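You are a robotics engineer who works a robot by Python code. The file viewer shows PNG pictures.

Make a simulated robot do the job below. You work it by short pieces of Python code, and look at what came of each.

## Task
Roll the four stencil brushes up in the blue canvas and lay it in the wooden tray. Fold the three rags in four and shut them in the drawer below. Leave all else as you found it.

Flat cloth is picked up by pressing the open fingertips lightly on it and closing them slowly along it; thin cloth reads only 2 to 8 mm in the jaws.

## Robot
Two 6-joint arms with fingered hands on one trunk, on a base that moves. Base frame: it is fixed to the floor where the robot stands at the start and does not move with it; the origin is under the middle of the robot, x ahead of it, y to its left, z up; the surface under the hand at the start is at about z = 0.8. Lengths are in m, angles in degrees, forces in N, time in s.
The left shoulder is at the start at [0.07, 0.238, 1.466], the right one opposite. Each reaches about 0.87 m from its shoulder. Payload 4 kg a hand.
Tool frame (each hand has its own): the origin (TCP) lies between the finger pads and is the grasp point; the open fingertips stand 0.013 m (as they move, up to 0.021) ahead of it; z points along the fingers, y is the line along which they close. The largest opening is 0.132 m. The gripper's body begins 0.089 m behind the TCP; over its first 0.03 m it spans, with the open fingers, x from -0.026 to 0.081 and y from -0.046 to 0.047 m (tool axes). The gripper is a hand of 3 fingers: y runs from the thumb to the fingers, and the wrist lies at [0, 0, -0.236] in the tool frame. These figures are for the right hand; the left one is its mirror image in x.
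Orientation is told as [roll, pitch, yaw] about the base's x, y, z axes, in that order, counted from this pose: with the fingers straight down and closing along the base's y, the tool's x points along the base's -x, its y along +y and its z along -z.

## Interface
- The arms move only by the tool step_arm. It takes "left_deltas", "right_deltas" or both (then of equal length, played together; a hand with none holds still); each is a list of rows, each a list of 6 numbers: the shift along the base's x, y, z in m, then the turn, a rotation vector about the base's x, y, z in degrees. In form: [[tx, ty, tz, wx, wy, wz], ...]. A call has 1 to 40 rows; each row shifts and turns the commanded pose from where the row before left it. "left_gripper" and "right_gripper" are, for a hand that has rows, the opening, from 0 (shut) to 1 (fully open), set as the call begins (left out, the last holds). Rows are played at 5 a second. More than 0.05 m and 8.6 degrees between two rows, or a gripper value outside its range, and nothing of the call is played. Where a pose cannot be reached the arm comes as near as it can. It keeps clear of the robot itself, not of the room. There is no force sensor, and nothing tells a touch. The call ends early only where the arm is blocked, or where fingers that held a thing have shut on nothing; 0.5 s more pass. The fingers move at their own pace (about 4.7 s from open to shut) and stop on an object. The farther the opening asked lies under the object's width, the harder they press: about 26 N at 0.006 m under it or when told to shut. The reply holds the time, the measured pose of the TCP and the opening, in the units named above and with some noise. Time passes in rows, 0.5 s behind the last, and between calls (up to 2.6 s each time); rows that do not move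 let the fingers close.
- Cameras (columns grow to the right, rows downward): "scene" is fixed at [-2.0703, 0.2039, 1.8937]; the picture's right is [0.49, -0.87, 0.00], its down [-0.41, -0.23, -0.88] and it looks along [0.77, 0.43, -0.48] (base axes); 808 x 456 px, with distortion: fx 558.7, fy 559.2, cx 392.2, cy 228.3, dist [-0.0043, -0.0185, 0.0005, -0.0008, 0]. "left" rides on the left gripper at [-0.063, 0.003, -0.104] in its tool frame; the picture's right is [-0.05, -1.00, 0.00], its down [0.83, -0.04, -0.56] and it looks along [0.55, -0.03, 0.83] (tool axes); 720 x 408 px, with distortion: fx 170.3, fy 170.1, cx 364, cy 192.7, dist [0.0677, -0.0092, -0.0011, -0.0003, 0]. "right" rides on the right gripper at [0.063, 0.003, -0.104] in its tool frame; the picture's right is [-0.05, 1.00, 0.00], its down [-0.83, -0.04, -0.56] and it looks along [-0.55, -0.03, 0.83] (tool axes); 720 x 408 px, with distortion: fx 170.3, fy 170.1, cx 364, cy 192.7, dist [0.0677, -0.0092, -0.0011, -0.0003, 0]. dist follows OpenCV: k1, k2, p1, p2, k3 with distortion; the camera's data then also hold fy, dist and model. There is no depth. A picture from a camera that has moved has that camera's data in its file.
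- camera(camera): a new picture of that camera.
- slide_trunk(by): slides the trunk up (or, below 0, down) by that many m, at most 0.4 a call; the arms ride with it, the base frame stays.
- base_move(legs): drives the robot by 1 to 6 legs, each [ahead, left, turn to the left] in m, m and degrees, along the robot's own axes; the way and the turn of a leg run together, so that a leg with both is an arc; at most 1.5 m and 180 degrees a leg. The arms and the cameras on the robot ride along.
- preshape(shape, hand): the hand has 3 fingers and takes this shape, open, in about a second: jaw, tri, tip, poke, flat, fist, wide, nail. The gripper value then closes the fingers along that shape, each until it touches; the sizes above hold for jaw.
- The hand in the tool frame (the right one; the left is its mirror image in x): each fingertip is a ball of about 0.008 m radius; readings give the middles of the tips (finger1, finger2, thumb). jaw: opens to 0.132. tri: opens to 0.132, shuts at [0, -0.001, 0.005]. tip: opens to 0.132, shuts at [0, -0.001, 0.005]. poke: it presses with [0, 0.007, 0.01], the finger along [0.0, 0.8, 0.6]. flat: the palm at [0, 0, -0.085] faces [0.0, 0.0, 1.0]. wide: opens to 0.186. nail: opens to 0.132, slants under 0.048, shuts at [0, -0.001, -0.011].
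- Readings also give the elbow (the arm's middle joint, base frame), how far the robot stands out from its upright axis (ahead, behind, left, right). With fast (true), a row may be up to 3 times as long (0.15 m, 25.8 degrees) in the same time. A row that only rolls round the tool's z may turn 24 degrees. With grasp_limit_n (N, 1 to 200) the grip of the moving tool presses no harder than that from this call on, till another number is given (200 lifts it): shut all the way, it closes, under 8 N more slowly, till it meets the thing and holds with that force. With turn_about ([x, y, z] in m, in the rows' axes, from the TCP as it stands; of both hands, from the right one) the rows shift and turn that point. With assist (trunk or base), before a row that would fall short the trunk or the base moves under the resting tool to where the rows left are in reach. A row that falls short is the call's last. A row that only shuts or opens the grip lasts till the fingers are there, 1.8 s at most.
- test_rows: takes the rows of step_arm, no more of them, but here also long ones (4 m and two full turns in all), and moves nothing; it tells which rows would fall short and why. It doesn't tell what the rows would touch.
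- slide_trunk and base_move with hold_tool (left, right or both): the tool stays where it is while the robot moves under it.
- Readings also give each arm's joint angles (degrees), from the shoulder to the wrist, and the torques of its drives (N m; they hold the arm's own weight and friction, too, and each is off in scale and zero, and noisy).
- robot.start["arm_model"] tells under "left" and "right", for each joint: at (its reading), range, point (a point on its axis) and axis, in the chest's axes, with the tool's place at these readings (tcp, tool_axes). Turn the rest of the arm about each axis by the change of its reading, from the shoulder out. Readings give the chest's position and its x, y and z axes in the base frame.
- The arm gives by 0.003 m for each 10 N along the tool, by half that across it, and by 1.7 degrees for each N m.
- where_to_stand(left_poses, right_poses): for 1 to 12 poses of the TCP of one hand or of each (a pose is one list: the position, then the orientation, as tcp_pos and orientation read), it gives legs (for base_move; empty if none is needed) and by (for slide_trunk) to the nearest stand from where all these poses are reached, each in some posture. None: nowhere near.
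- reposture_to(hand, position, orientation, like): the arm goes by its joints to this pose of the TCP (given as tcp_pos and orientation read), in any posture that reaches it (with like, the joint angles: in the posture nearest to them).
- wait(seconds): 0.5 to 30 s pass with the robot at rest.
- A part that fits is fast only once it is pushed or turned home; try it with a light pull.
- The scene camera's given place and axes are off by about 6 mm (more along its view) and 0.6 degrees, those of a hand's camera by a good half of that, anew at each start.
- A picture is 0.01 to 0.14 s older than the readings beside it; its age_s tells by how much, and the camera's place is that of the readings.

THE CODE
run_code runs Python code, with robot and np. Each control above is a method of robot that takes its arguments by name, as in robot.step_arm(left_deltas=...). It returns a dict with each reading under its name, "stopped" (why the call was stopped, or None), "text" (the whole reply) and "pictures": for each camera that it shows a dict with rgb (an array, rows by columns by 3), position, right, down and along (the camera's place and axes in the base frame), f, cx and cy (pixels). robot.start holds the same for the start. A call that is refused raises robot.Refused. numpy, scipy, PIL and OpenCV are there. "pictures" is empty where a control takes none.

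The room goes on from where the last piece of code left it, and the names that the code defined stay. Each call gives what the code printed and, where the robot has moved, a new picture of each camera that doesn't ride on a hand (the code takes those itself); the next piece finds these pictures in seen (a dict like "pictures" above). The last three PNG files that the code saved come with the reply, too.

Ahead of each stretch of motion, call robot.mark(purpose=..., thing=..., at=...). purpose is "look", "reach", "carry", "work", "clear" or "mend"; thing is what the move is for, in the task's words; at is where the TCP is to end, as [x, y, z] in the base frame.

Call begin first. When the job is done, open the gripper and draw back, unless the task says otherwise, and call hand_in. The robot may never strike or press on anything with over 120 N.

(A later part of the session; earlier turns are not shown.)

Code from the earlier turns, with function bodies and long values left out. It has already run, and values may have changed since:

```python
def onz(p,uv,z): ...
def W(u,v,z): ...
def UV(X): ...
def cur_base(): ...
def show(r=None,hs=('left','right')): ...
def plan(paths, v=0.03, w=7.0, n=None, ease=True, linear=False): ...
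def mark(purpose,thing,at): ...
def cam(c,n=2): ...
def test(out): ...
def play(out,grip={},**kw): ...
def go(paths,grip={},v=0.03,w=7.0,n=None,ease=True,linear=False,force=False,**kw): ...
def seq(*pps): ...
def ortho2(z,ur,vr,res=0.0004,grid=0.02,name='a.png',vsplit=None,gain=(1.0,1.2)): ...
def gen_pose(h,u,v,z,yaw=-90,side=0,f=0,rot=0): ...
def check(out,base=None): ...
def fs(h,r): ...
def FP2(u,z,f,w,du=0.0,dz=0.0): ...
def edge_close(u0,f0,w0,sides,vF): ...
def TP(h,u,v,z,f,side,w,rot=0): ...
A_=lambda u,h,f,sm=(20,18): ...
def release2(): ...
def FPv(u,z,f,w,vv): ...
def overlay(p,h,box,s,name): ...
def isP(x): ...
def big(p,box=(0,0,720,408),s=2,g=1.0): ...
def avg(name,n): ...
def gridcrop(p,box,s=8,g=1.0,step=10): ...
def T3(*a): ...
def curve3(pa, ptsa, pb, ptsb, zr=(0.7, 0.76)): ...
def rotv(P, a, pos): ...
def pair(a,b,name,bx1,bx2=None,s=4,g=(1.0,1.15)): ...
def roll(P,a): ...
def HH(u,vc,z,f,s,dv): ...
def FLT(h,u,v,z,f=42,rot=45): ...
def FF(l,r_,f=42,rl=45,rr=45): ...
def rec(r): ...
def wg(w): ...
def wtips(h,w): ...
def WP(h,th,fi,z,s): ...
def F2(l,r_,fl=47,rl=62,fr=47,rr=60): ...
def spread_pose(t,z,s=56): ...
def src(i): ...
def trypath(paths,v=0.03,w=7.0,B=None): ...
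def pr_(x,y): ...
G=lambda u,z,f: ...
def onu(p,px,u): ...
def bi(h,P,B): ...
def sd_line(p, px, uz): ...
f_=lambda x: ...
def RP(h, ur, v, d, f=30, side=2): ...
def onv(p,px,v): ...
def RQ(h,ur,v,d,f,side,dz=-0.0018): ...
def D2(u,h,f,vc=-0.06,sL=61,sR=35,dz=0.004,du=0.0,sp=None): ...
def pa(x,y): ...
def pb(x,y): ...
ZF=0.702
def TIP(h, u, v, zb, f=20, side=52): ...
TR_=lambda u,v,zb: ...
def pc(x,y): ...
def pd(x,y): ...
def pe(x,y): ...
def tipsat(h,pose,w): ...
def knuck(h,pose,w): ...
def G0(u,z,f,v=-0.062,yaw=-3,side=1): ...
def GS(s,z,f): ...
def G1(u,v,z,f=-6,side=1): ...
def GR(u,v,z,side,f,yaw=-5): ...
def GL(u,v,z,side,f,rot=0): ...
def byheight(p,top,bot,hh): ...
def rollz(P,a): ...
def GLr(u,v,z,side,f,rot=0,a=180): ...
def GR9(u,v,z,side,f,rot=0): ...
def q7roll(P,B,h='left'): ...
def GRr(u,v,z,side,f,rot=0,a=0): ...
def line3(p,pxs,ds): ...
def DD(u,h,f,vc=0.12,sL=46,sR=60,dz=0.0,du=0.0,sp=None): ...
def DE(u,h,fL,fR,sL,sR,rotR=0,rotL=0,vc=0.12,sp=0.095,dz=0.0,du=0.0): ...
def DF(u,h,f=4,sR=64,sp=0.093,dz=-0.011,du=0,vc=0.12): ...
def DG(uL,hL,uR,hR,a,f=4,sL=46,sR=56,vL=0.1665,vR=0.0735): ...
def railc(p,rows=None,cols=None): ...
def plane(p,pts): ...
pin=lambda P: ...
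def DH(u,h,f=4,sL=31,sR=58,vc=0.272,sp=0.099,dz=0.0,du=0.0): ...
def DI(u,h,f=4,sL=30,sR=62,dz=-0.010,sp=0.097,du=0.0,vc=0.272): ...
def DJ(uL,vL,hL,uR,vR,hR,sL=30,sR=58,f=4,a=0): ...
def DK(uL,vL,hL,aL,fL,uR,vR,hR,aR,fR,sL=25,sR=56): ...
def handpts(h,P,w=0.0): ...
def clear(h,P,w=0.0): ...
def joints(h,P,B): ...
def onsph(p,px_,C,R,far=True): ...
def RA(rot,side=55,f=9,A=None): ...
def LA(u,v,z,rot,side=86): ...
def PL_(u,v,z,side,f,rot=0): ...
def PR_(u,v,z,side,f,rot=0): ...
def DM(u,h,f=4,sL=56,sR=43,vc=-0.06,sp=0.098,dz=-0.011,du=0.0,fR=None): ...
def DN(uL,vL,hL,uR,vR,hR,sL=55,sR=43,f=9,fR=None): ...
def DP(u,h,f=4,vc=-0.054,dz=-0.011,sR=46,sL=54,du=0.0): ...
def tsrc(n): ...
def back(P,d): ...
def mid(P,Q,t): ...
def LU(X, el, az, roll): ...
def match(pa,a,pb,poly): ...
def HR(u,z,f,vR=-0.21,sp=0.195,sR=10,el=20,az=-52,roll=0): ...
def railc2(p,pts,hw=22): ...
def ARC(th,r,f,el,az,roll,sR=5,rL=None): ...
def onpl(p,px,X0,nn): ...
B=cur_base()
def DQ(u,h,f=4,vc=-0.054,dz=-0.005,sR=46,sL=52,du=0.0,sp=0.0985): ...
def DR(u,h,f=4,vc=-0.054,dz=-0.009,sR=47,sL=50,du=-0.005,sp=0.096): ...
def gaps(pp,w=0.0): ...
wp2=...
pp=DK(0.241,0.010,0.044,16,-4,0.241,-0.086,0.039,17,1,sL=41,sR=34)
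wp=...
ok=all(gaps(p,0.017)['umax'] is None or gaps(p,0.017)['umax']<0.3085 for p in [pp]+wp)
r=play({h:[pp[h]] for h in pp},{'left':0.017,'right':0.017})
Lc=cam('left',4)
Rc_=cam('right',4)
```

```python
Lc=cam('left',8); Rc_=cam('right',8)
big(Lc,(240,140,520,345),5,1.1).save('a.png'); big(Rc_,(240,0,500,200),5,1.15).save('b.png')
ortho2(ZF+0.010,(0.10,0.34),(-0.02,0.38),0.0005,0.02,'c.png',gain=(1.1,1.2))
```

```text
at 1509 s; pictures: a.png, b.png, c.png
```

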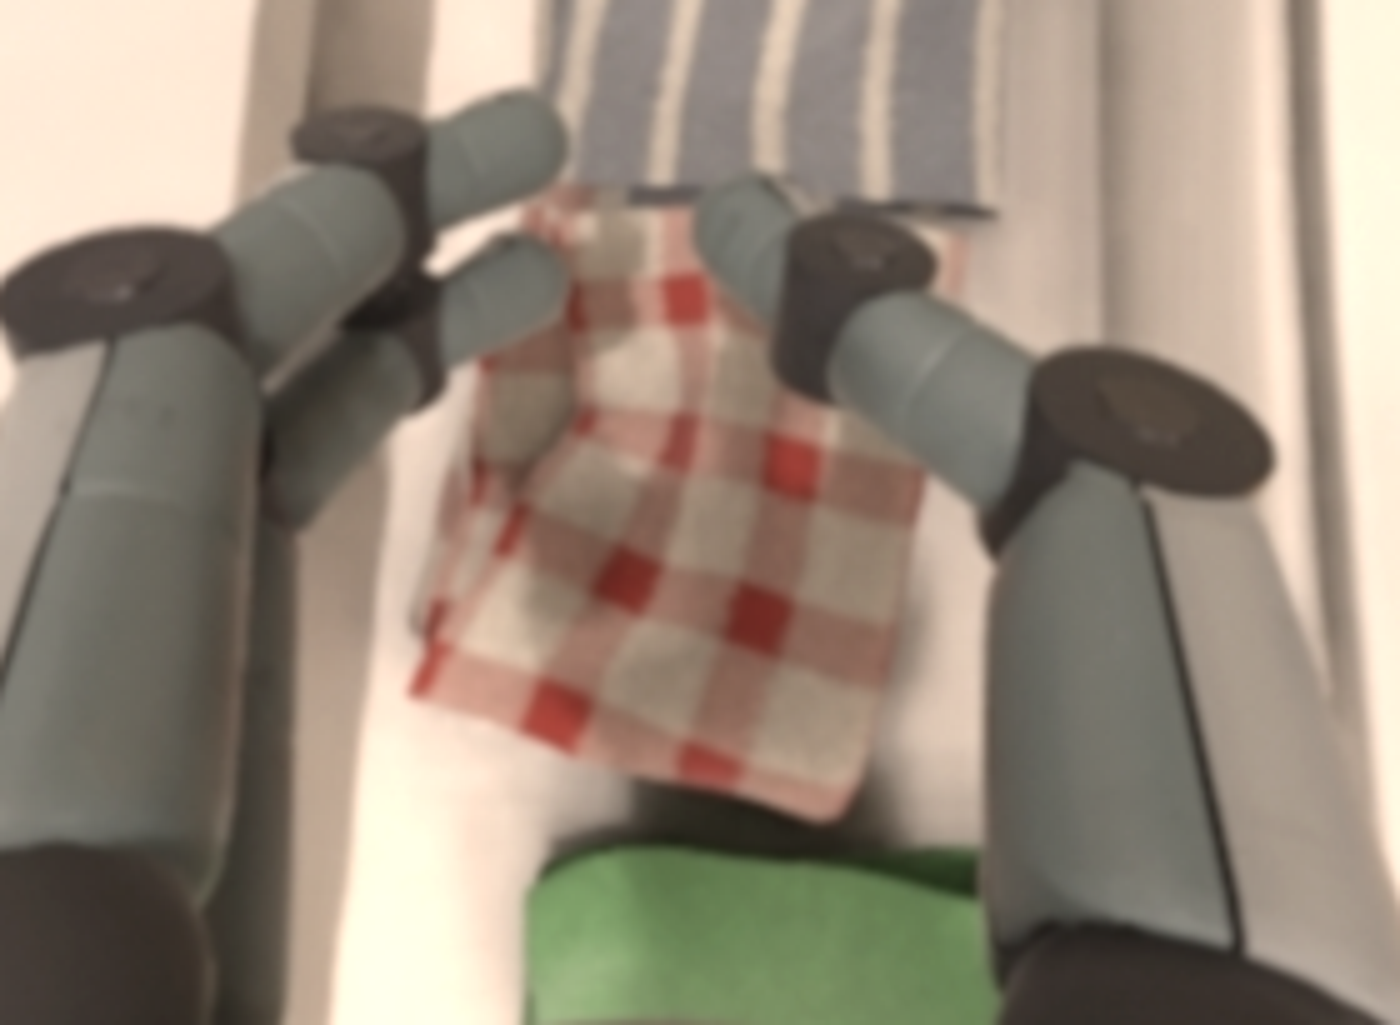

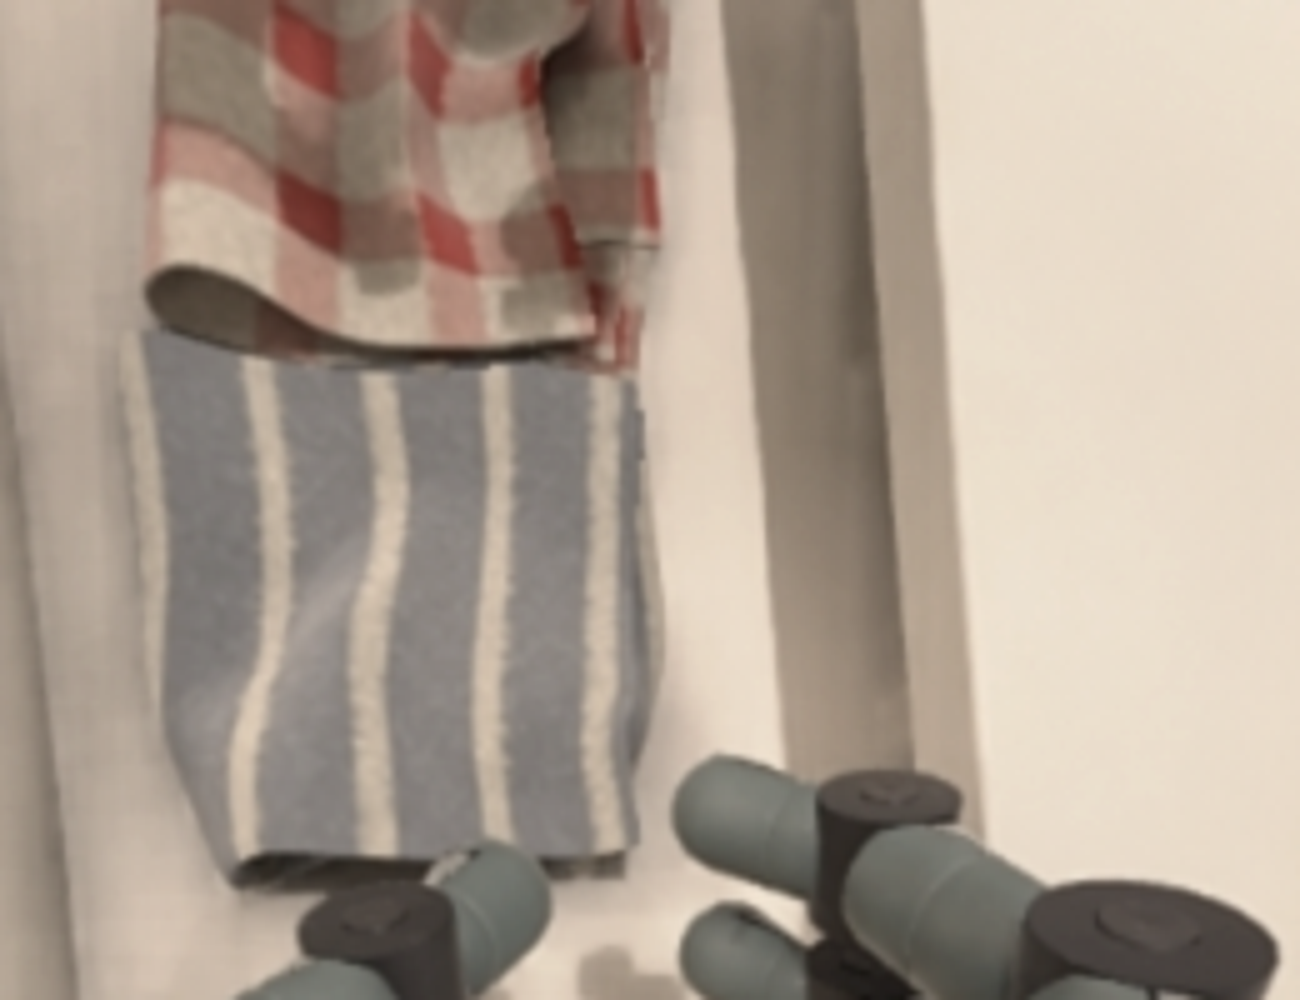

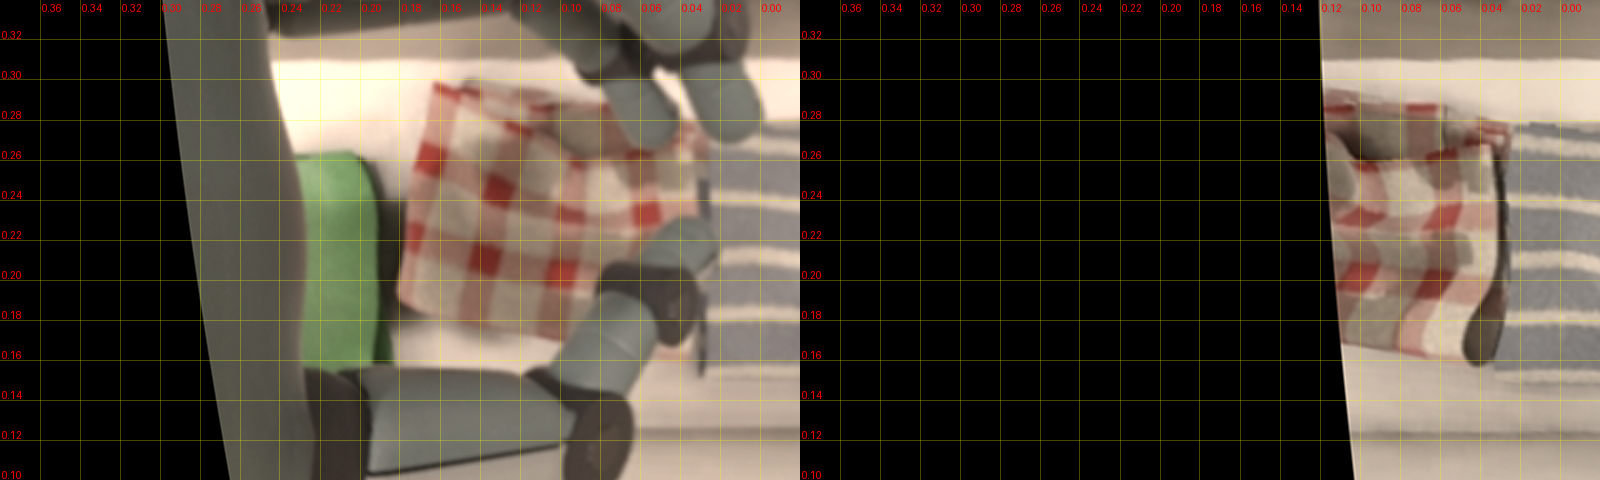

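```python
import inspect
show()
```

```text
t 1508.9 stopped None base [-0.2544, 0.0152, -8.4] chest z 1.3503
left uvz [0.24   0.0611 0.8266] err mm [-0.  -0.9 -0.4] rot err [ 0.1  0.  -0.1] w 0.0182 q [6.8, 2.5, 0.0, 82.5, 44.3, -81.1, -1.2] tq [8.78, 0.02, 0.34, 5.84, 0.58, -0.05, 0.12]
right uvz [ 0.2431 -0.1268  0.8233] err mm [ 0.1 -0.8 -0.7] rot err [0.1 0.1 0. ] w 0.0174 q [10.4, -2.1, 0.0, 80.5, 33.1, -83.0, -5.4] tq [10.64, -0.13, -0.19, 6.36, 0.61, 0.19, -0.01]
at 1509 s; pictures: none, as the robot has not moved
```

```python
S=cam('scene',3); Lc=cam('left',3); Rc_=cam('right',3)
from PIL import Image
big(S,(0,0,808,456),2,1.0).save('s.png')
big(Lc,(0,0,720,408),2,1.0).save('l.png')
big(Rc_,(0,0,720,408),2,1.0).save('r.png')
```

```text
at 1509 s; pictures: s.png, l.png, r.png
```

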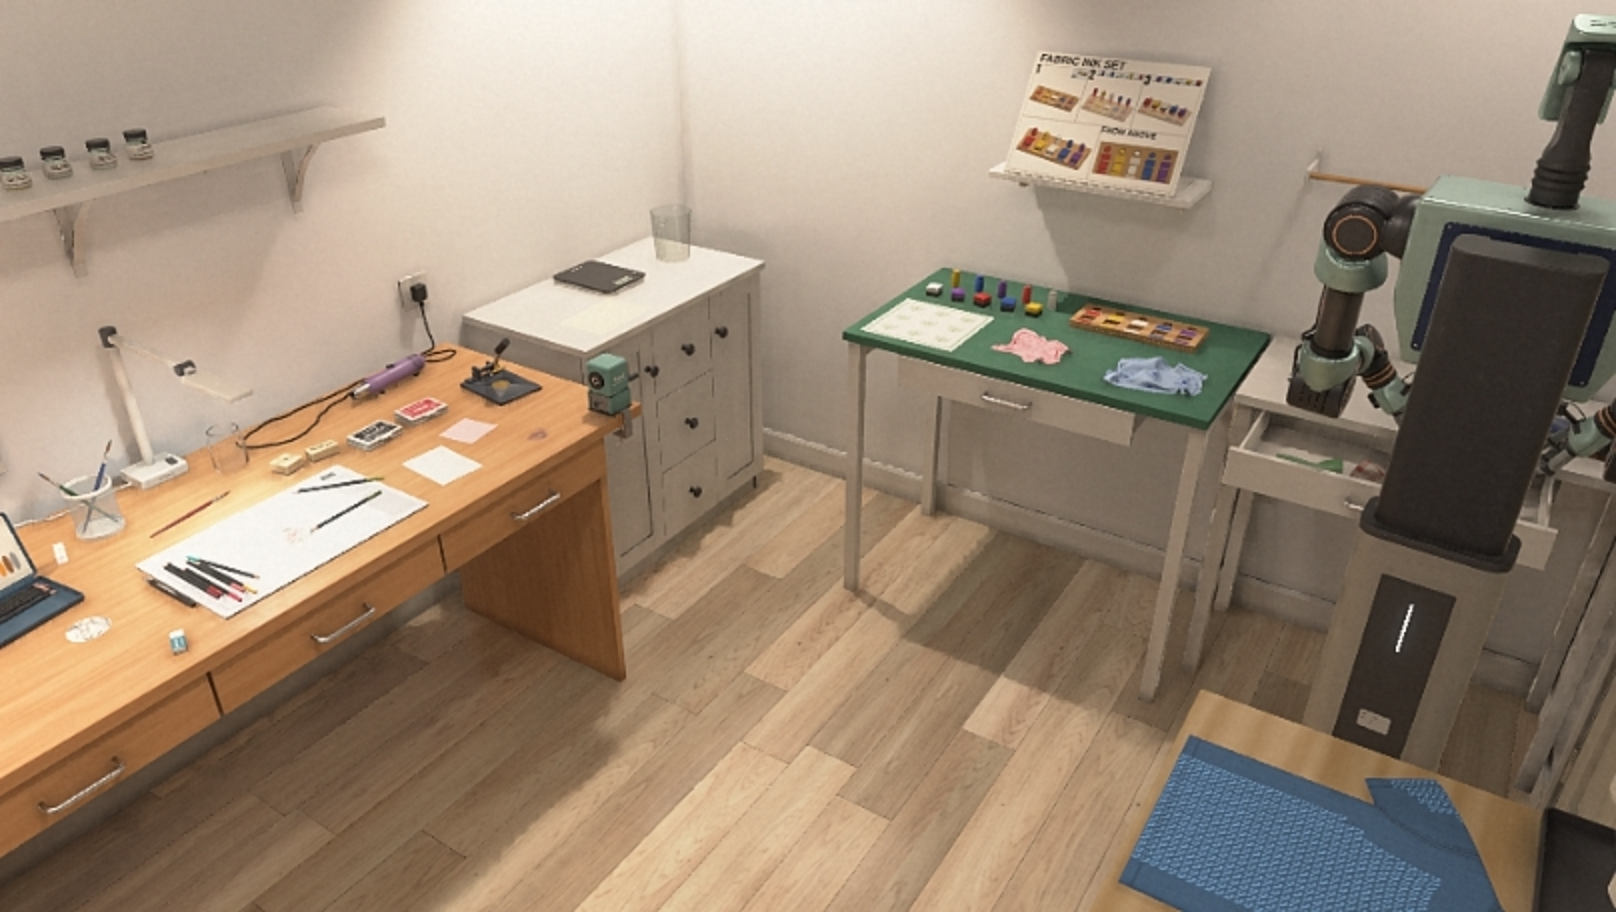

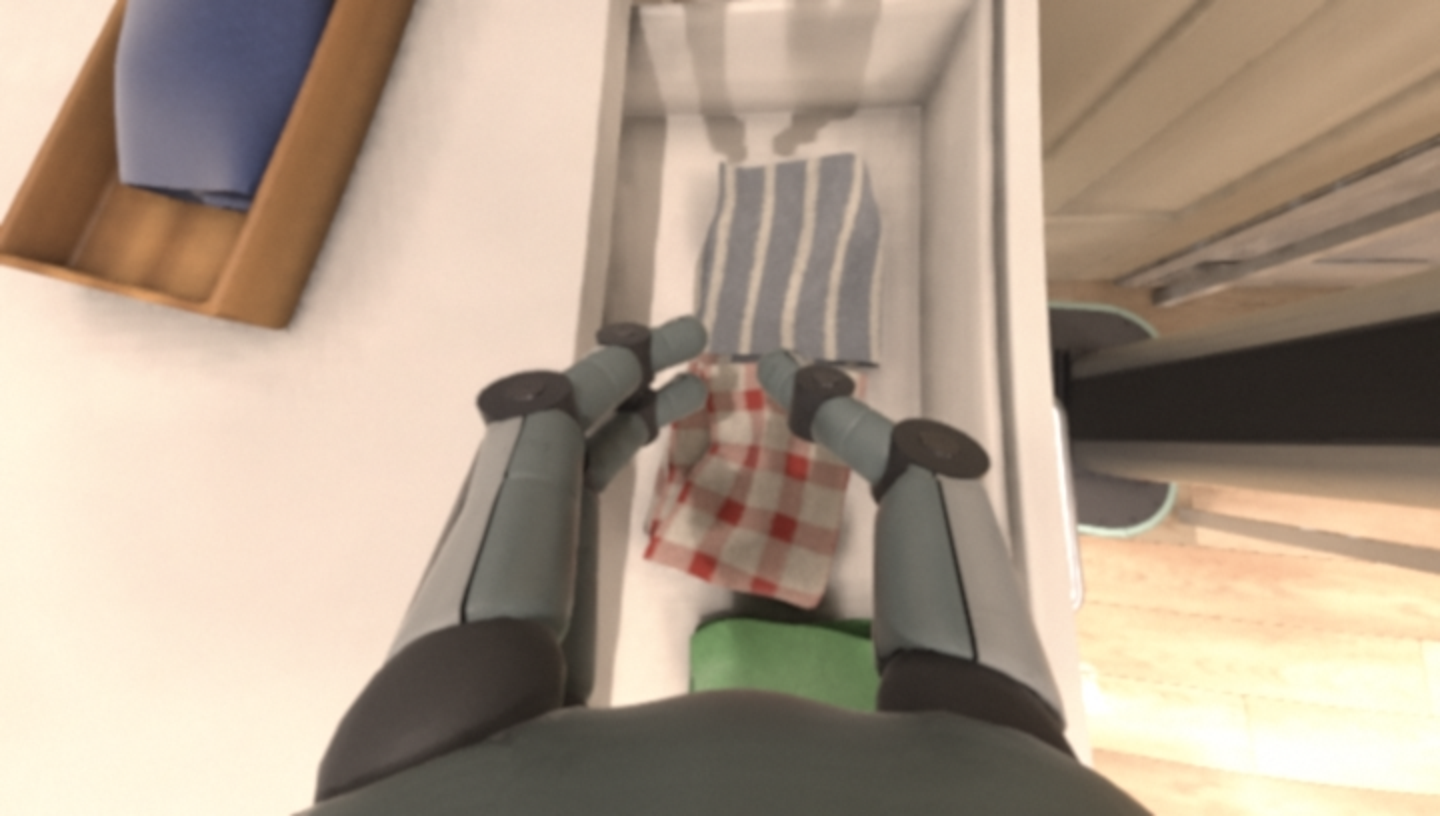

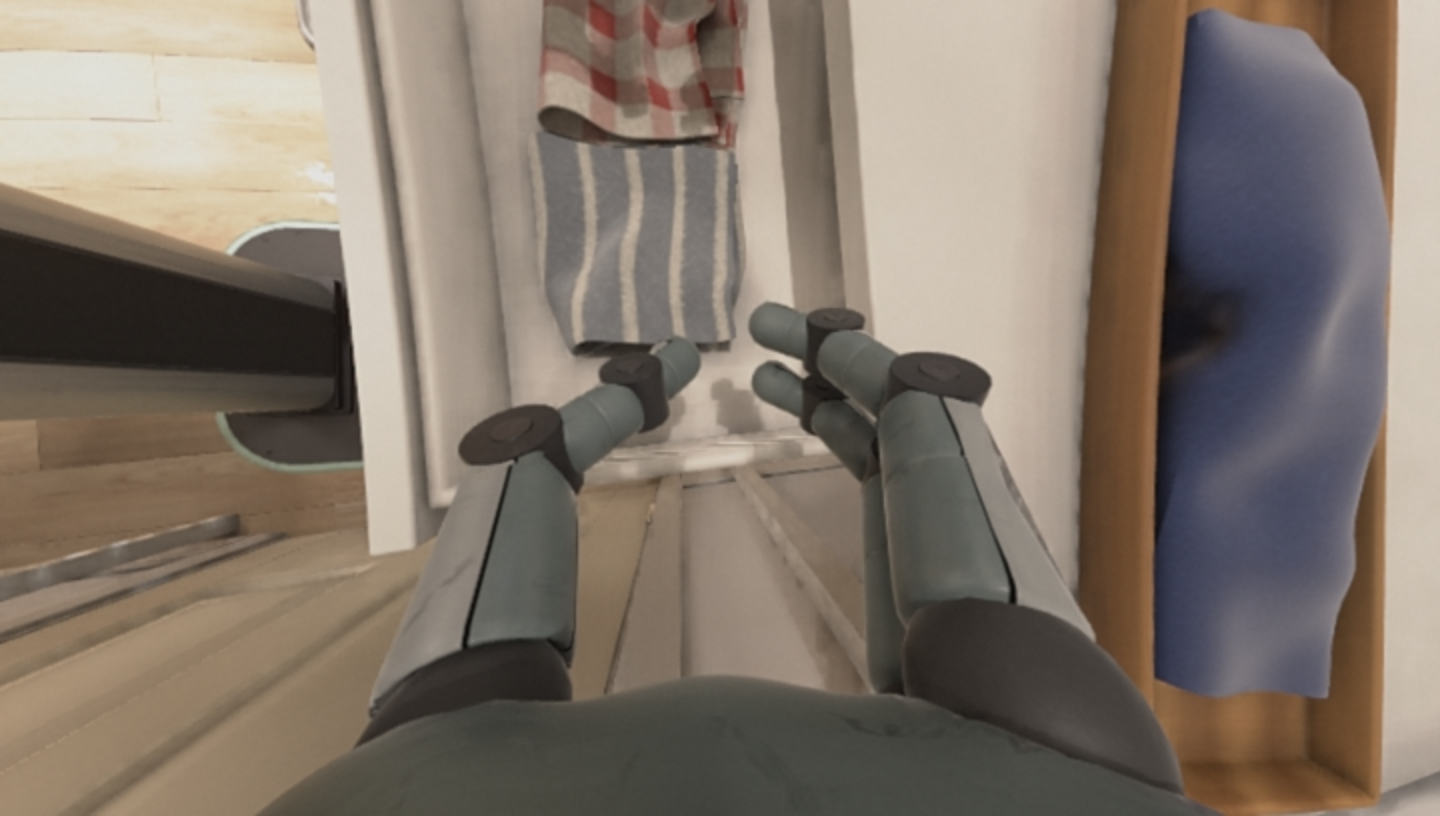

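```python
for nm,p,pts in (('L',Lc,[(1040/2,100/2),(1050/2,380/2),(1075/2,700/2),(1003/2,100/2),(1012/2,380/2)]),('R',Rc_,[(320/2,100/2),(345/2,350/2),(371/2,553/2),(415/2,548/2)])):
    for z in (0.785,):
        print(nm,z,[np.round(UV(onz(p,x,y,z)),3).tolist() for x,y in pts])
B=cur_base(); print(B)
for v in (0.195,0.21):
  for side in (0,10,15,25):
    for f in (35,45,55):
        print(v,side,f,[joints('left',gen_pose('left',u,v,0.738,side=side,f=f),B) for u in (0.05,0.304)])
```

```text
Traceback (most recent call last):
  File "code624", line 3, in <module>
    print(nm,z,[np.round(UV(onz(p,x,y,z)),3).tolist() for x,y in pts])
                            ~~~^^^^^^^^^
TypeError: onz() takes 3 positional arguments but 4 were given
at 1509 s; pictures: none, as the robot has not moved
```

```python
for nm,p,pts in (('L',Lc,[(1040/2,100/2),(1050/2,380/2),(1075/2,700/2),(1003/2,100/2),(1012/2,380/2)]),('R',Rc_,[(320/2,100/2),(345/2,350/2),(371/2,553/2),(415/2,548/2)])):
    for z in (0.785,):
        print(nm,z,[np.round(UV(onz(p,(x,y),z)),3).tolist() for x,y in pts])
B=cur_base(); print(B)
for v in (0.195,):
  for side in (0,10,15,25):
    for f in (35,45,55):
        print(v,side,f,[joints('left',gen_pose('left',u,v,0.738,side=side,f=f),B) for u in (0.05,0.304)])
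```

```text
L 0.785 [[0.108, -0.081, 0.785], [0.108, 0.05, 0.785], [0.11, 0.168, 0.785], [0.123, -0.083, 0.785], [0.122, 0.051, 0.785]]
R 0.785 [[0.105, -0.013, 0.785], [0.102, -0.107, 0.785], [0.105, -0.185, 0.785], [0.119, -0.186, 0.785]]
(-0.2544, 0.0152, -8.4, 1.3503)
0.195 0 35 [(np.float64(3.5), [-42, -6, 0, 107, -7, -30, 4], np.float64(0.158), np.float64(0.228)), (np.float64(8.3), [1, -1, 0, 76, -5, -42, 6], np.float64(0.158), np.float64(0.228))]
0.195 0 45 [(np.float64(3.6), [-44, -6, 0, 101, -14, -13, 10], np.float64(0.158), np.float64(0.228)), (np.float64(8.0), [-3, -2, 0, 75, -8, -28, 9], np.float64(0.158), np.float64(0.228))]
0.195 0 55 [(np.float64(4.1), [-44, -5, 0, 94, 27, 6, -30], np.float64(0.158), np.float64(0.228)), (np.float64(7.8), [-5, -2, 0, 71, -21, -12, 22], np.float64(0.158), np.float64(0.228))]
0.195 10 35 [(np.float64(12.5), [-42, 3, 0, 106, 17, -30, -8], np.float64(0.158), np.float64(0.259)), (np.float64(13.8), [1, 4, 0, 75, 17, -42, -7], np.float64(0.158), np.float64(0.249))]
0.195 10 45 [(np.float64(11.8), [-43, 2, 0, 101, 32, -14, -26], np.float64(0.158), np.float64(0.255)), (np.float64(13.4), [-3, 4, 0, 74, 22, -27, -13], np.float64(0.158), np.float64(0.249))]
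0.195 10 55 [(np.float64(11.2), [-43, 2, 0, 93, 130, -8, -126], np.float64(0.158), np.float64(0.252)), (np.float64(13.0), [-5, 4, 0, 70, 41, -13, -35], np.float64(0.158), np.float64(0.247))]
0.195 15 35 [(np.float64(16.8), [-41, 7, 0, 105, 30, -30, -16], np.float64(0.158), np.float64(0.282)), (np.float64(16.3), [2, 7, 0, 73, 28, -42, -14], np.float64(0.158), np.float64(0.264))]
0.195 15 45 [(np.float64(15.7), [-43, 6, 0, 100, 51, -16, -41], np.float64(0.158), np.float64(0.277)), (np.float64(16.0), [-2, 6, 0, 73, 36, -29, -25], np.float64(0.158), np.float64(0.263))]
0.195 15 55 [(np.float64(14.6), [-43, 5, 0, 92, 122, -13, -115], np.float64(0.158), np.float64(0.271)), (np.float64(15.5), [-4, 6, 0, 68, 63, -17, -54], np.float64(0.158), np.float64(0.262))]
0.195 25 35 [(np.float64(24.0), [-39, 15, 0, 101, 56, -31, -33], np.float64(0.158), np.float64(0.321)), (np.float64(20.7), [4, 11, 0, 67, 50, -44, -30], np.float64(0.158), np.float64(0.295))]
0.195 25 45 [(np.float64(22.4), [-41, 13, 0, 96, 81, -22, -64], np.float64(0.158), np.float64(0.313)), (np.float64(20.4), [1, 11, 0, 66, 63, -34, -46], np.float64(0.158), np.float64(0.295))]
0.195 25 55 [(np.float64(20.7), [-40, 11, 0, 89, -61, 23, 73], np.float64(0.158), np.float64(0.305)), (np.float64(19.7), [-1, 10, 0, 62, 87, -27, -75], np.float64(0.158), np.float64(0.295))]
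at 1509 s; pictures: none, as the robot has not moved
```

```python
GLp=lambda u,v,z,s,f: gen_pose('left',u,v,z,side=s,f=f)
GRp=lambda u,v,z,s,f: gen_pose('right',u,v,z,side=s,f=f)
pl=[GLp(0.17,0.12,0.85,33,18),GLp(0.075,0.185,0.835,20,33),GLp(0.05,0.2,0.775,15,40),GLp(0.066,0.2,0.738,15,42)]
pr=[GRp(0.225,-0.122,0.86,34,13),GRp(0.19,-0.112,0.895,34,15),GRp(0.17,-0.105,0.912,34,16),GRp(0.16,-0.10,0.92,34,16)]
out=plan({'left':pl,'right':pr},0.028,6.0); check(out)
def dbox(X,lo,hi):
    d=np.maximum(np.maximum(np.array(lo)-X,X-np.array(hi)),0); return np.linalg.norm(d,axis=1).min()
for P in out['left']:
    X=handpts('left',P,0.0)
    print(np.round(UV(P[0]),3),'panel %.3f handle %.3f'%(dbox(X,(0.095,-0.19,0.68),(0.125,0.40,0.79)),dbox(X,(0.06,0.045,0.715),(0.1,0.162,0.755))))
print(test(out))
for f in (48,52,56):
    P=GLp(0.30,0.2,0.738,15,f); X=handpts('left',P,0.0)
    print(f,'max u',X[:,0].max().round(4),'max u above .77',X[X[:,2]>0.77,0].max().round(4),joints('left',P,cur_base()))
```

```text
check left rows 14 min margin 12.8 at 0 worst err 0.0001 q end [-40.   8.   0. 101.  40. -21. -27.]
check right rows 14 min margin 2.1 at 13 worst err 0.0000 q end [ -6. -10.   0. 115.  26. -97.  -5.]
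[0.234 0.067 0.83 ] panel 0.078 handle 0.120
[0.221 0.079 0.837] panel 0.073 handle 0.115
[0.201 0.095 0.845] panel 0.065 handle 0.108
[0.181 0.111 0.849] panel 0.057 handle 0.100
[0.16  0.127 0.85 ] panel 0.048 handle 0.091
[0.137 0.144 0.848] panel 0.040 handle 0.080
[0.112 0.161 0.845] panel 0.037 handle 0.072
[0.091 0.175 0.841] panel 0.034 handle 0.070
[0.074 0.185 0.835] panel 0.038 handle 0.069
[0.061 0.194 0.816] panel 0.027 handle 0.053
[0.051 0.199 0.788] panel 0.022 handle 0.035
[0.052 0.2   0.762] panel 0.021 handle 0.021
[0.061 0.2   0.745] panel 0.013 handle 0.014
[0.066 0.2   0.738] panel 0.008 handle 0.014
every row is in reach
left fingertips at the last pose, as now bent (base frame): [[0.093, 0.18, 0.747], [0.099, 0.203, 0.743], [0.071, 0.194, 0.723]]
right fingertips at the last pose, as now bent (base frame): [[0.168, -0.101, 0.926], [0.171, -0.121, 0.913], [0.136, -0.109, 0.911]]
48 max u 0.3209 max u above .77 0.3177 (np.float64(16.5), [-4, 7, 0, 72, 42, -25, -31], np.float64(0.158), np.float64(0.268))
52 max u 0.3206 max u above .77 0.3154 (np.float64(16.3), [-4, 7, 0, 71, 52, -20, -42], np.float64(0.158), np.float64(0.267))
56 max u 0.3203 max u above .77 0.3131 (np.float64(16.0), [-5, 7, 0, 68, 69, -16, -60], np.float64(0.158), np.float64(0.266))
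at 1509 s; pictures: scene
```

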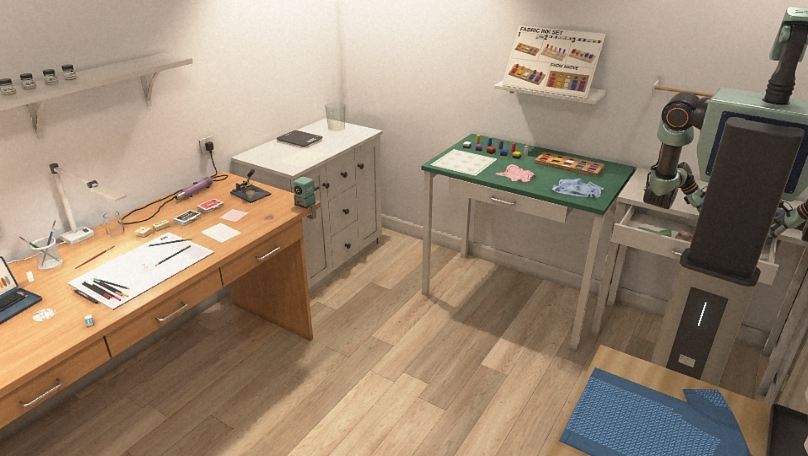

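```python
pr=[GRp(0.225,-0.126,0.86,34,13),GRp(0.195,-0.125,0.895,34,15),GRp(0.178,-0.125,0.912,34,16),GRp(0.17,-0.125,0.92,34,16)]
mark('reach','drawer',pl[-1][0])
r=go({'left':pl,'right':pr},{'left':0.0},v=0.028,w=6.0)
Lc=cam('left',3); Rc_=cam('right',3)
big(Lc,(0,0,720,408),2,1.0).save('l.png')
big(Rc_,(0,0,720,408),2,1.0).save('r.png')
```

```text
check left rows 14 min margin 12.8 at 0 worst err 0.0001 q end [-40.   8.   0. 101.  40. -21. -27.]
check right rows 14 min margin 8.7 at 13 worst err 0.0001 q end [ -4.  -3.   0. 113.  32. -96.  -2.]
t 1512.9 stopped None base [-0.2544, 0.0152, -8.4] chest z 1.3503
left uvz [0.0666 0.1995 0.7379] err mm [ 0.6 -0.5 -0.1] rot err [-0.  -0.   0.1] w 0.0 q [-39.9, 7.5, 0.0, 100.8, 39.4, -21.0, -26.8] tq [-2.87, 2.18, 0.31, 4.95, 0.24, 0.36, 0.13]
right uvz [ 0.1704 -0.1265  0.9188] err mm [ 0.4 -1.5 -1.2] rot err [ 0.2  0.1 -0.1] w 0.0174 q [-3.3, -2.2, 0.0, 113.1, 33.3, -95.7, -1.6] tq [7.49, -0.16, -0.23, 6.4, 0.62, 0.34, 0.02]
at 1513 s; pictures: scene, l.png, r.png
```

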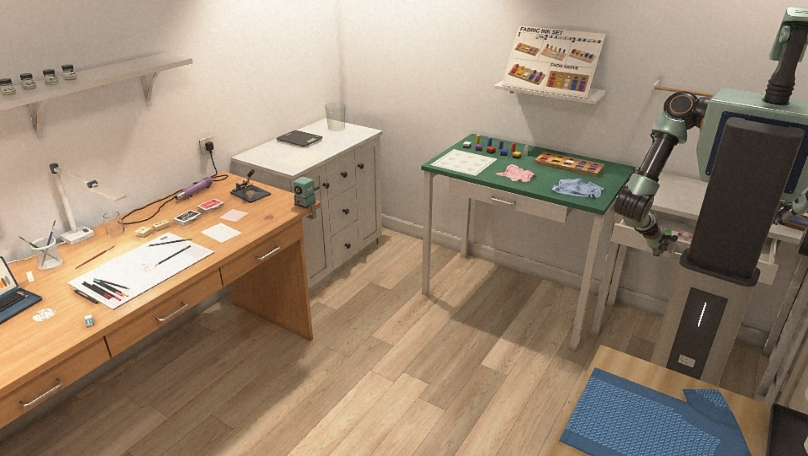

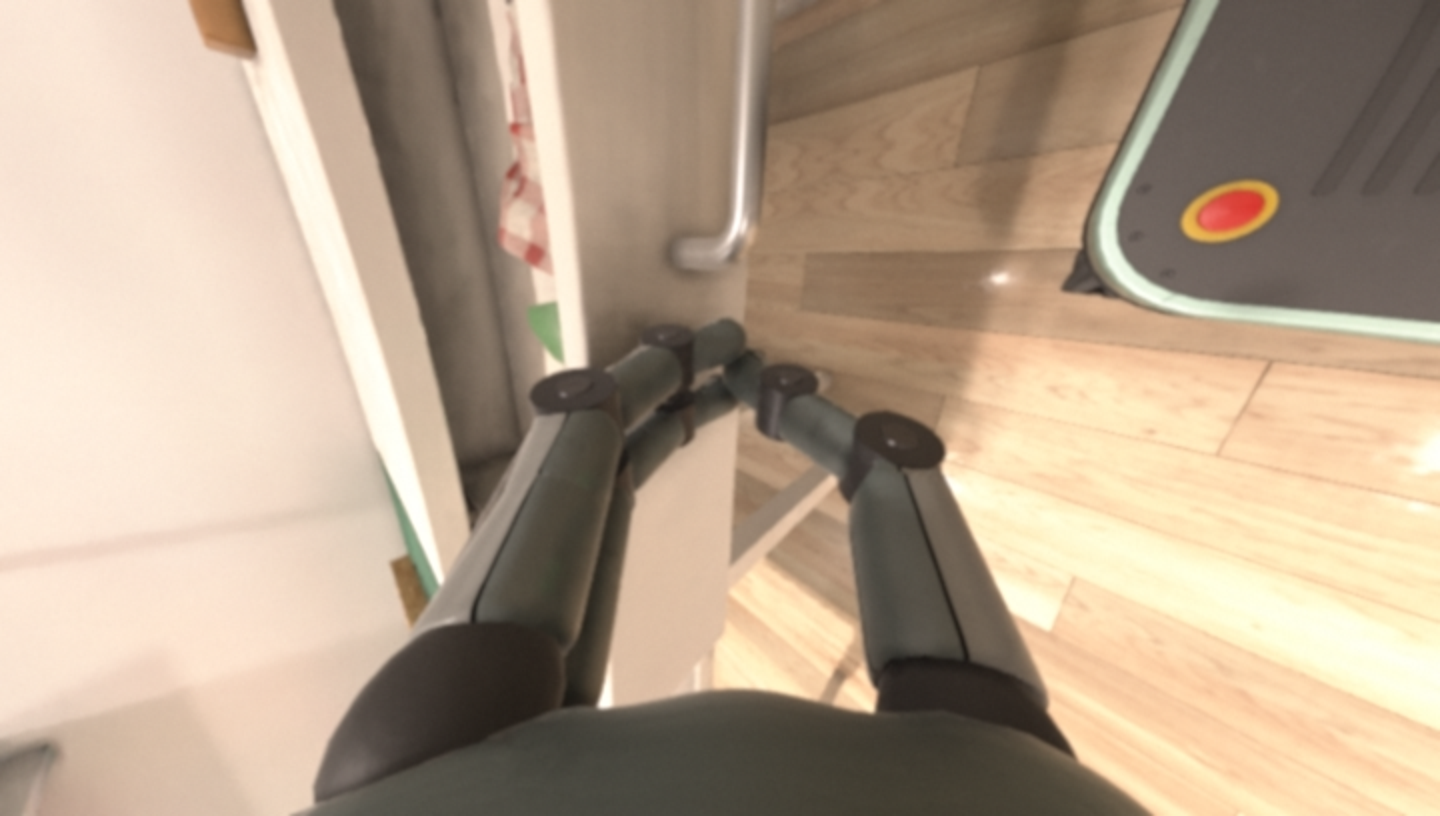

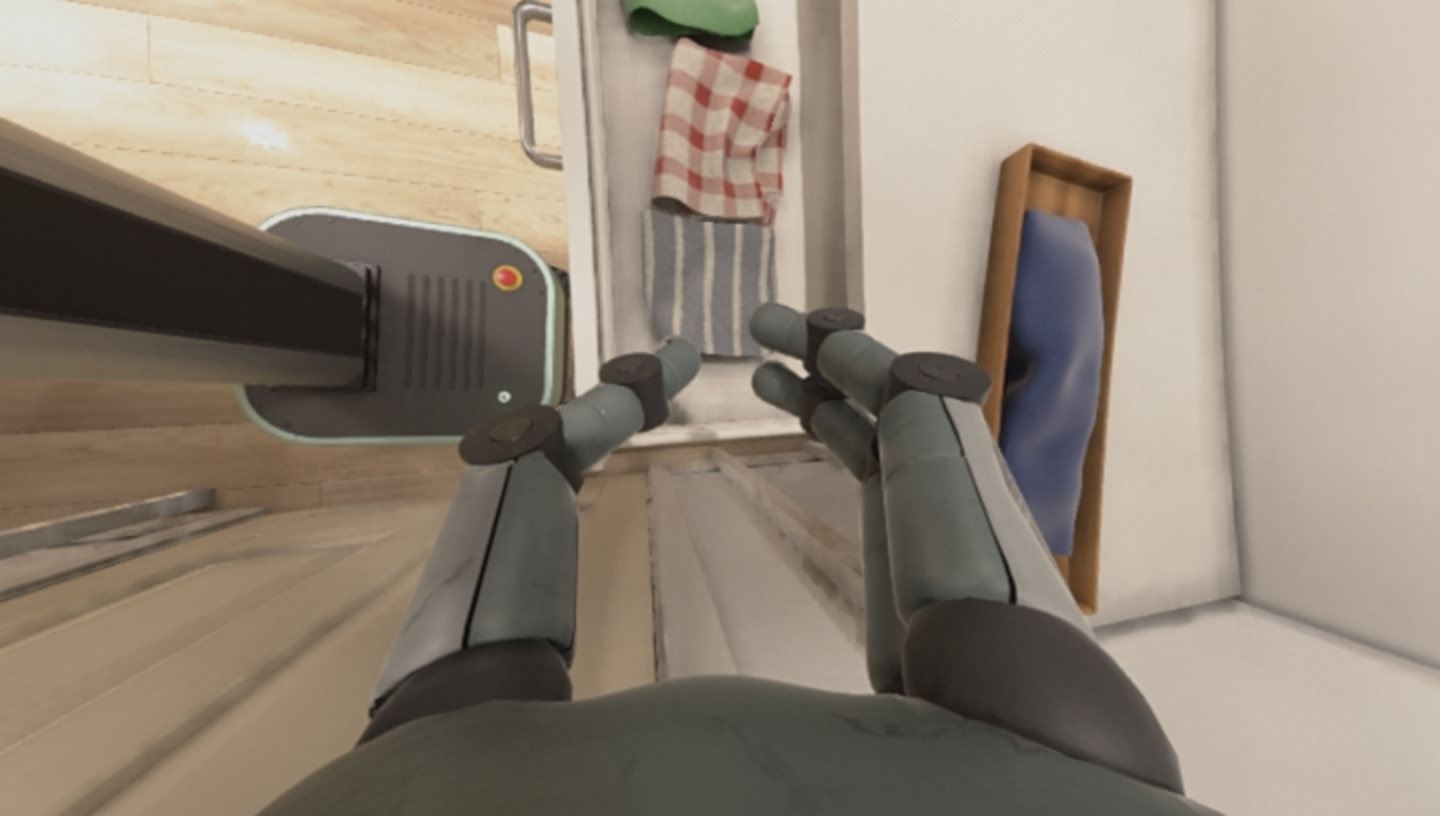

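```python
n=34; t=np.arange(1,n+1)/n; s=t*t*(3-2*t)
out={'left':[GLp(0.066+(0.300-0.066)*a,0.2,0.738,15,42+14*a) for a in s]}
check(out); print(test(out))
mark('work','drawer',out['left'][-1][0])
r=play(out); show(r,['left'])
Lc=cam('left',3); Rc_=cam('right',3)
big(Lc,(0,0,720,408),2,1.0).save('l.png')
big(Rc_,(0,0,720,408),2,1.0).save('r.png')
```

```text
check left rows 34 min margin 16.0 at 33 worst err 0.0001 q end [ -5.   7.   0.  68.  69. -16. -60.]
every row is in reach
left fingertips at the last pose, as now bent (base frame): [[0.317, 0.163, 0.739], [0.324, 0.186, 0.736], [0.314, 0.176, 0.731]]
t 1519.9 stopped None base [-0.2544, 0.0152, -8.4] chest z 1.3503
left uvz [0.301  0.1997 0.7377] err mm [ 1.  -0.3 -0.3] rot err [0.2 0.1 0.2] w 0.0 q [-4.3, 6.2, 0.0, 68.4, 66.5, -15.6, -58.0] tq [7.33, 1.9, 0.34, 5.5, 0.35, 0.45, 0.06]
at 1520 s; pictures: scene, l.png, r.png
```

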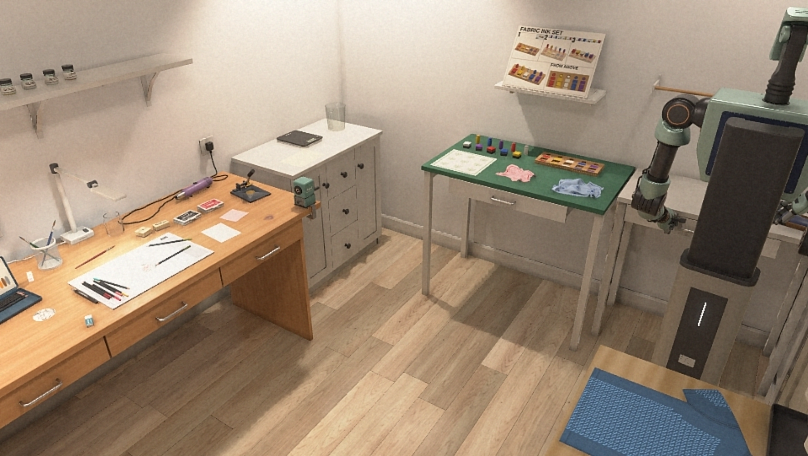

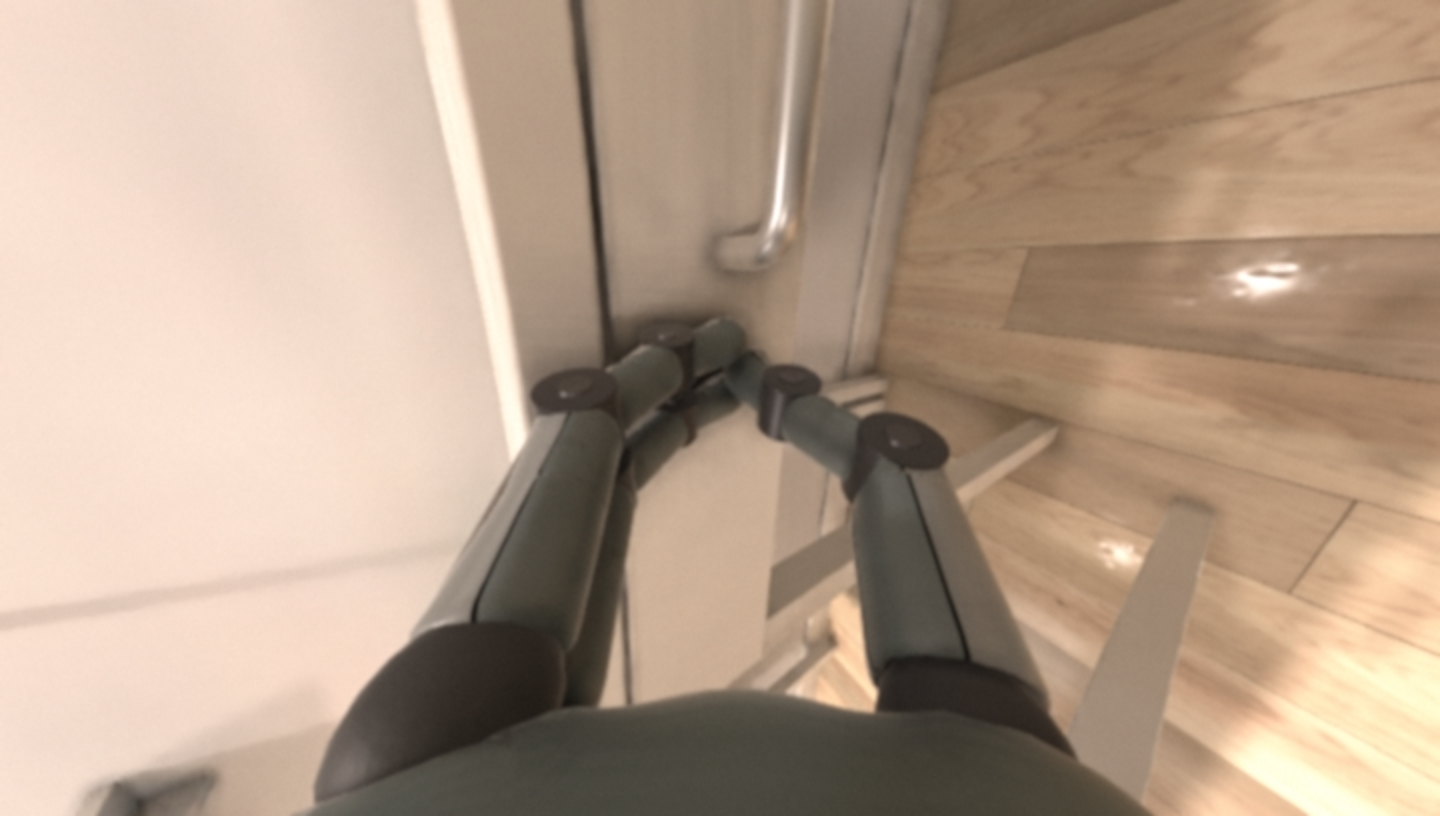

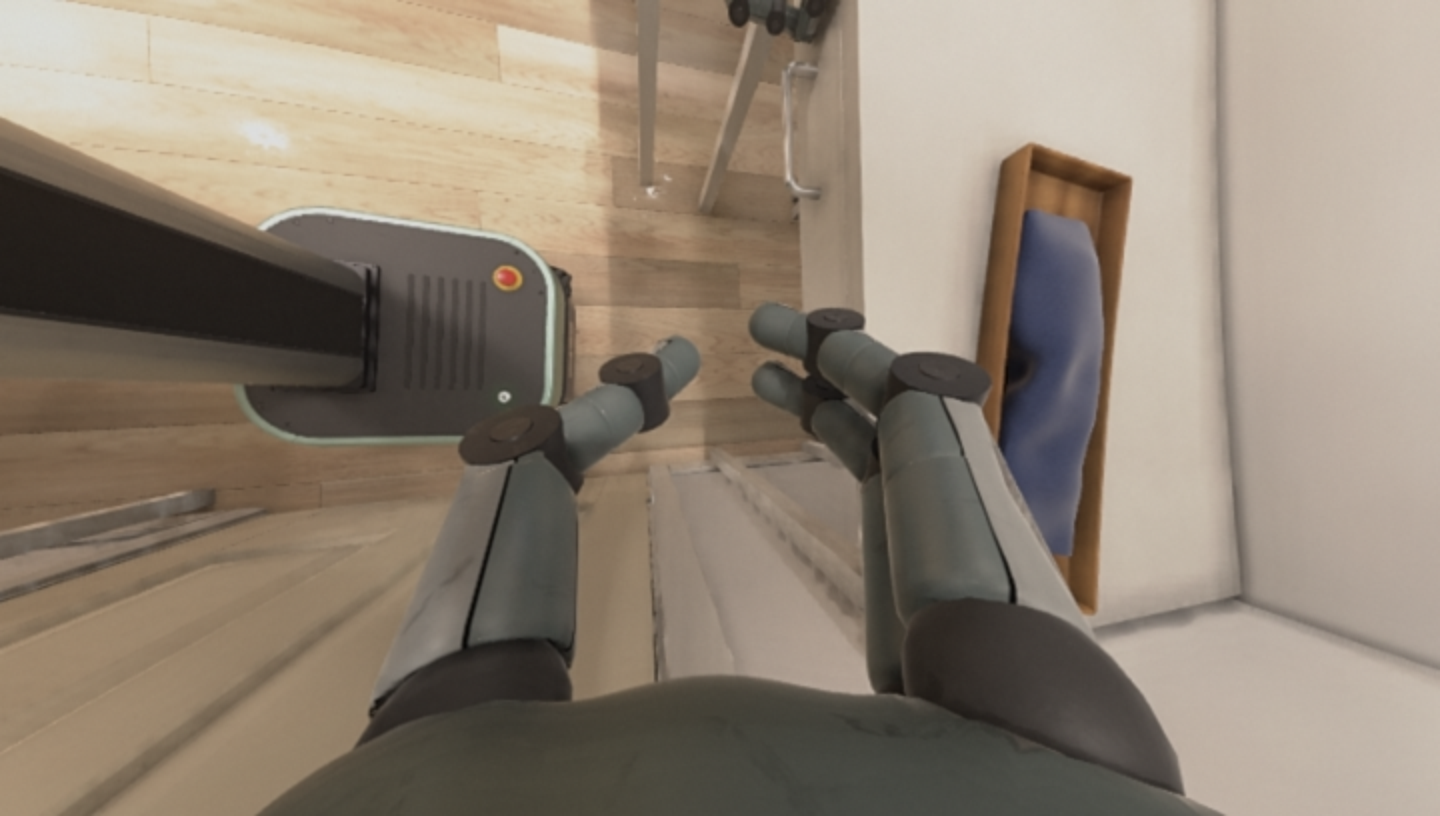

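```python
R_before=Rc_; L_before=Lc
mark('work','drawer',GLp(0.304,0.2,0.738,15,56)[0])
out={'left':[GLp(u,0.2,0.738,15,56) for u in (0.302,0.304)]}
r=play(out); show(r,['left'])
Lc=cam('left',3); Rc_=cam('right',3)
pair(R_before,Rc_,'r.png',(370,0,450,120),(370,0,450,120),s=7,g=1.0)
pair(L_before,Lc,'l.png',(200,0,440,220),(200,0,440,220),s=3,g=1.0)
```

```text
t 1520.6 stopped None base [-0.2544, 0.0152, -8.4] chest z 1.3503
left uvz [0.3029 0.1997 0.738 ] err mm [-1.1 -0.3  0. ] rot err [0.2 0.1 0.2] w 0.0 q [-3.8, 6.3, 0.0, 67.9, 66.6, -15.7, -58.0] tq [8.66, 3.0, 0.28, 5.63, 0.29, 0.67, 0.06]
Traceback (most recent call last):
  File "code629", line 6, in <module>
    pair(R_before,Rc_,'r.png',(370,0,450,120),(370,0,450,120),s=7,g=1.0)
    ~~~~^^^^^^^^^^^^^^^^^^^^^^^^^^^^^^^^^^^^^^^^^^^^^^^^^^^^^^^^^^^^^^^^
  File "code246", line 8, in pair
    a=big(a,bx1,s,g[0]); b=big(b,bx2 or bx1,s,g[1]); im=Image.new('RGB',(a.width+b.width,max(a.height,b.height))); im.paste(a,(0,0)); im.paste(b,(a.width,0)); im.save(name)
                  ~^^^
TypeError: 'float' object is not subscriptable
at 1521 s; pictures: scene
```

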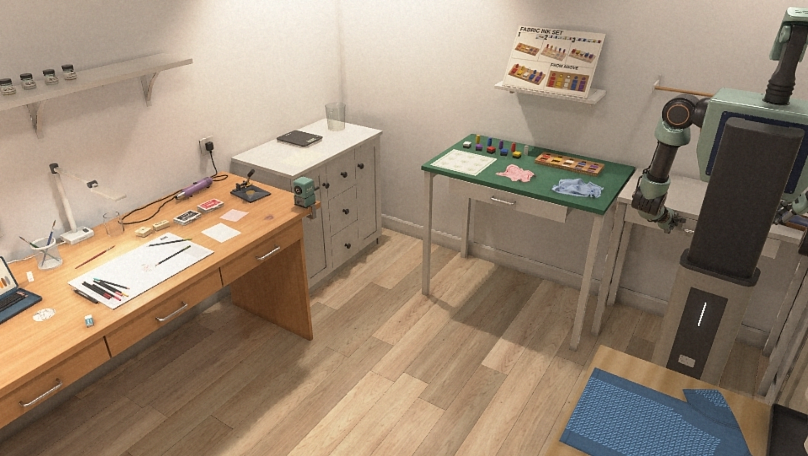

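```python
pair(R_before,Rc_,'r.png',(370,0,450,120),(370,0,450,120),s=7,g=(1.0,1.0))
pair(L_before,Lc,'l.png',(200,0,440,220),(200,0,440,220),s=3,g=(1.0,1.0))
import cv2
def gray(p): return np.asarray(p['rgb'],np.float32).mean(2)
a=gray(R_before); b=gray(Rc_)
print('handle',cv2.phaseCorrelate(a[25:105,385:415].astype(np.float64),b[25:105,385:415].astype(np.float64)))
print('tray',cv2.phaseCorrelate(a[60:140,490:580].astype(np.float64),b[60:140,490:580].astype(np.float64)))
print(np.round(a[55:80,388:404].mean(0))); print(np.round(b[55:80,388:404].mean(0)))
```

```text
handle ((0.6791292836933032, -0.0005825486906658739), 0.9094405580468712)
tray ((-0.04384704505711312, 0.006489382811714961), 1.009834085032119)
[125. 125. 126. 136. 152. 168. 156. 134. 123. 123. 124. 127. 128. 128. 128. 132.]
[123. 123. 122. 124. 137. 163. 180. 153. 128. 119. 118. 122. 124. 125. 125. 125.]
at 1521 s; pictures: r.png, l.png
```

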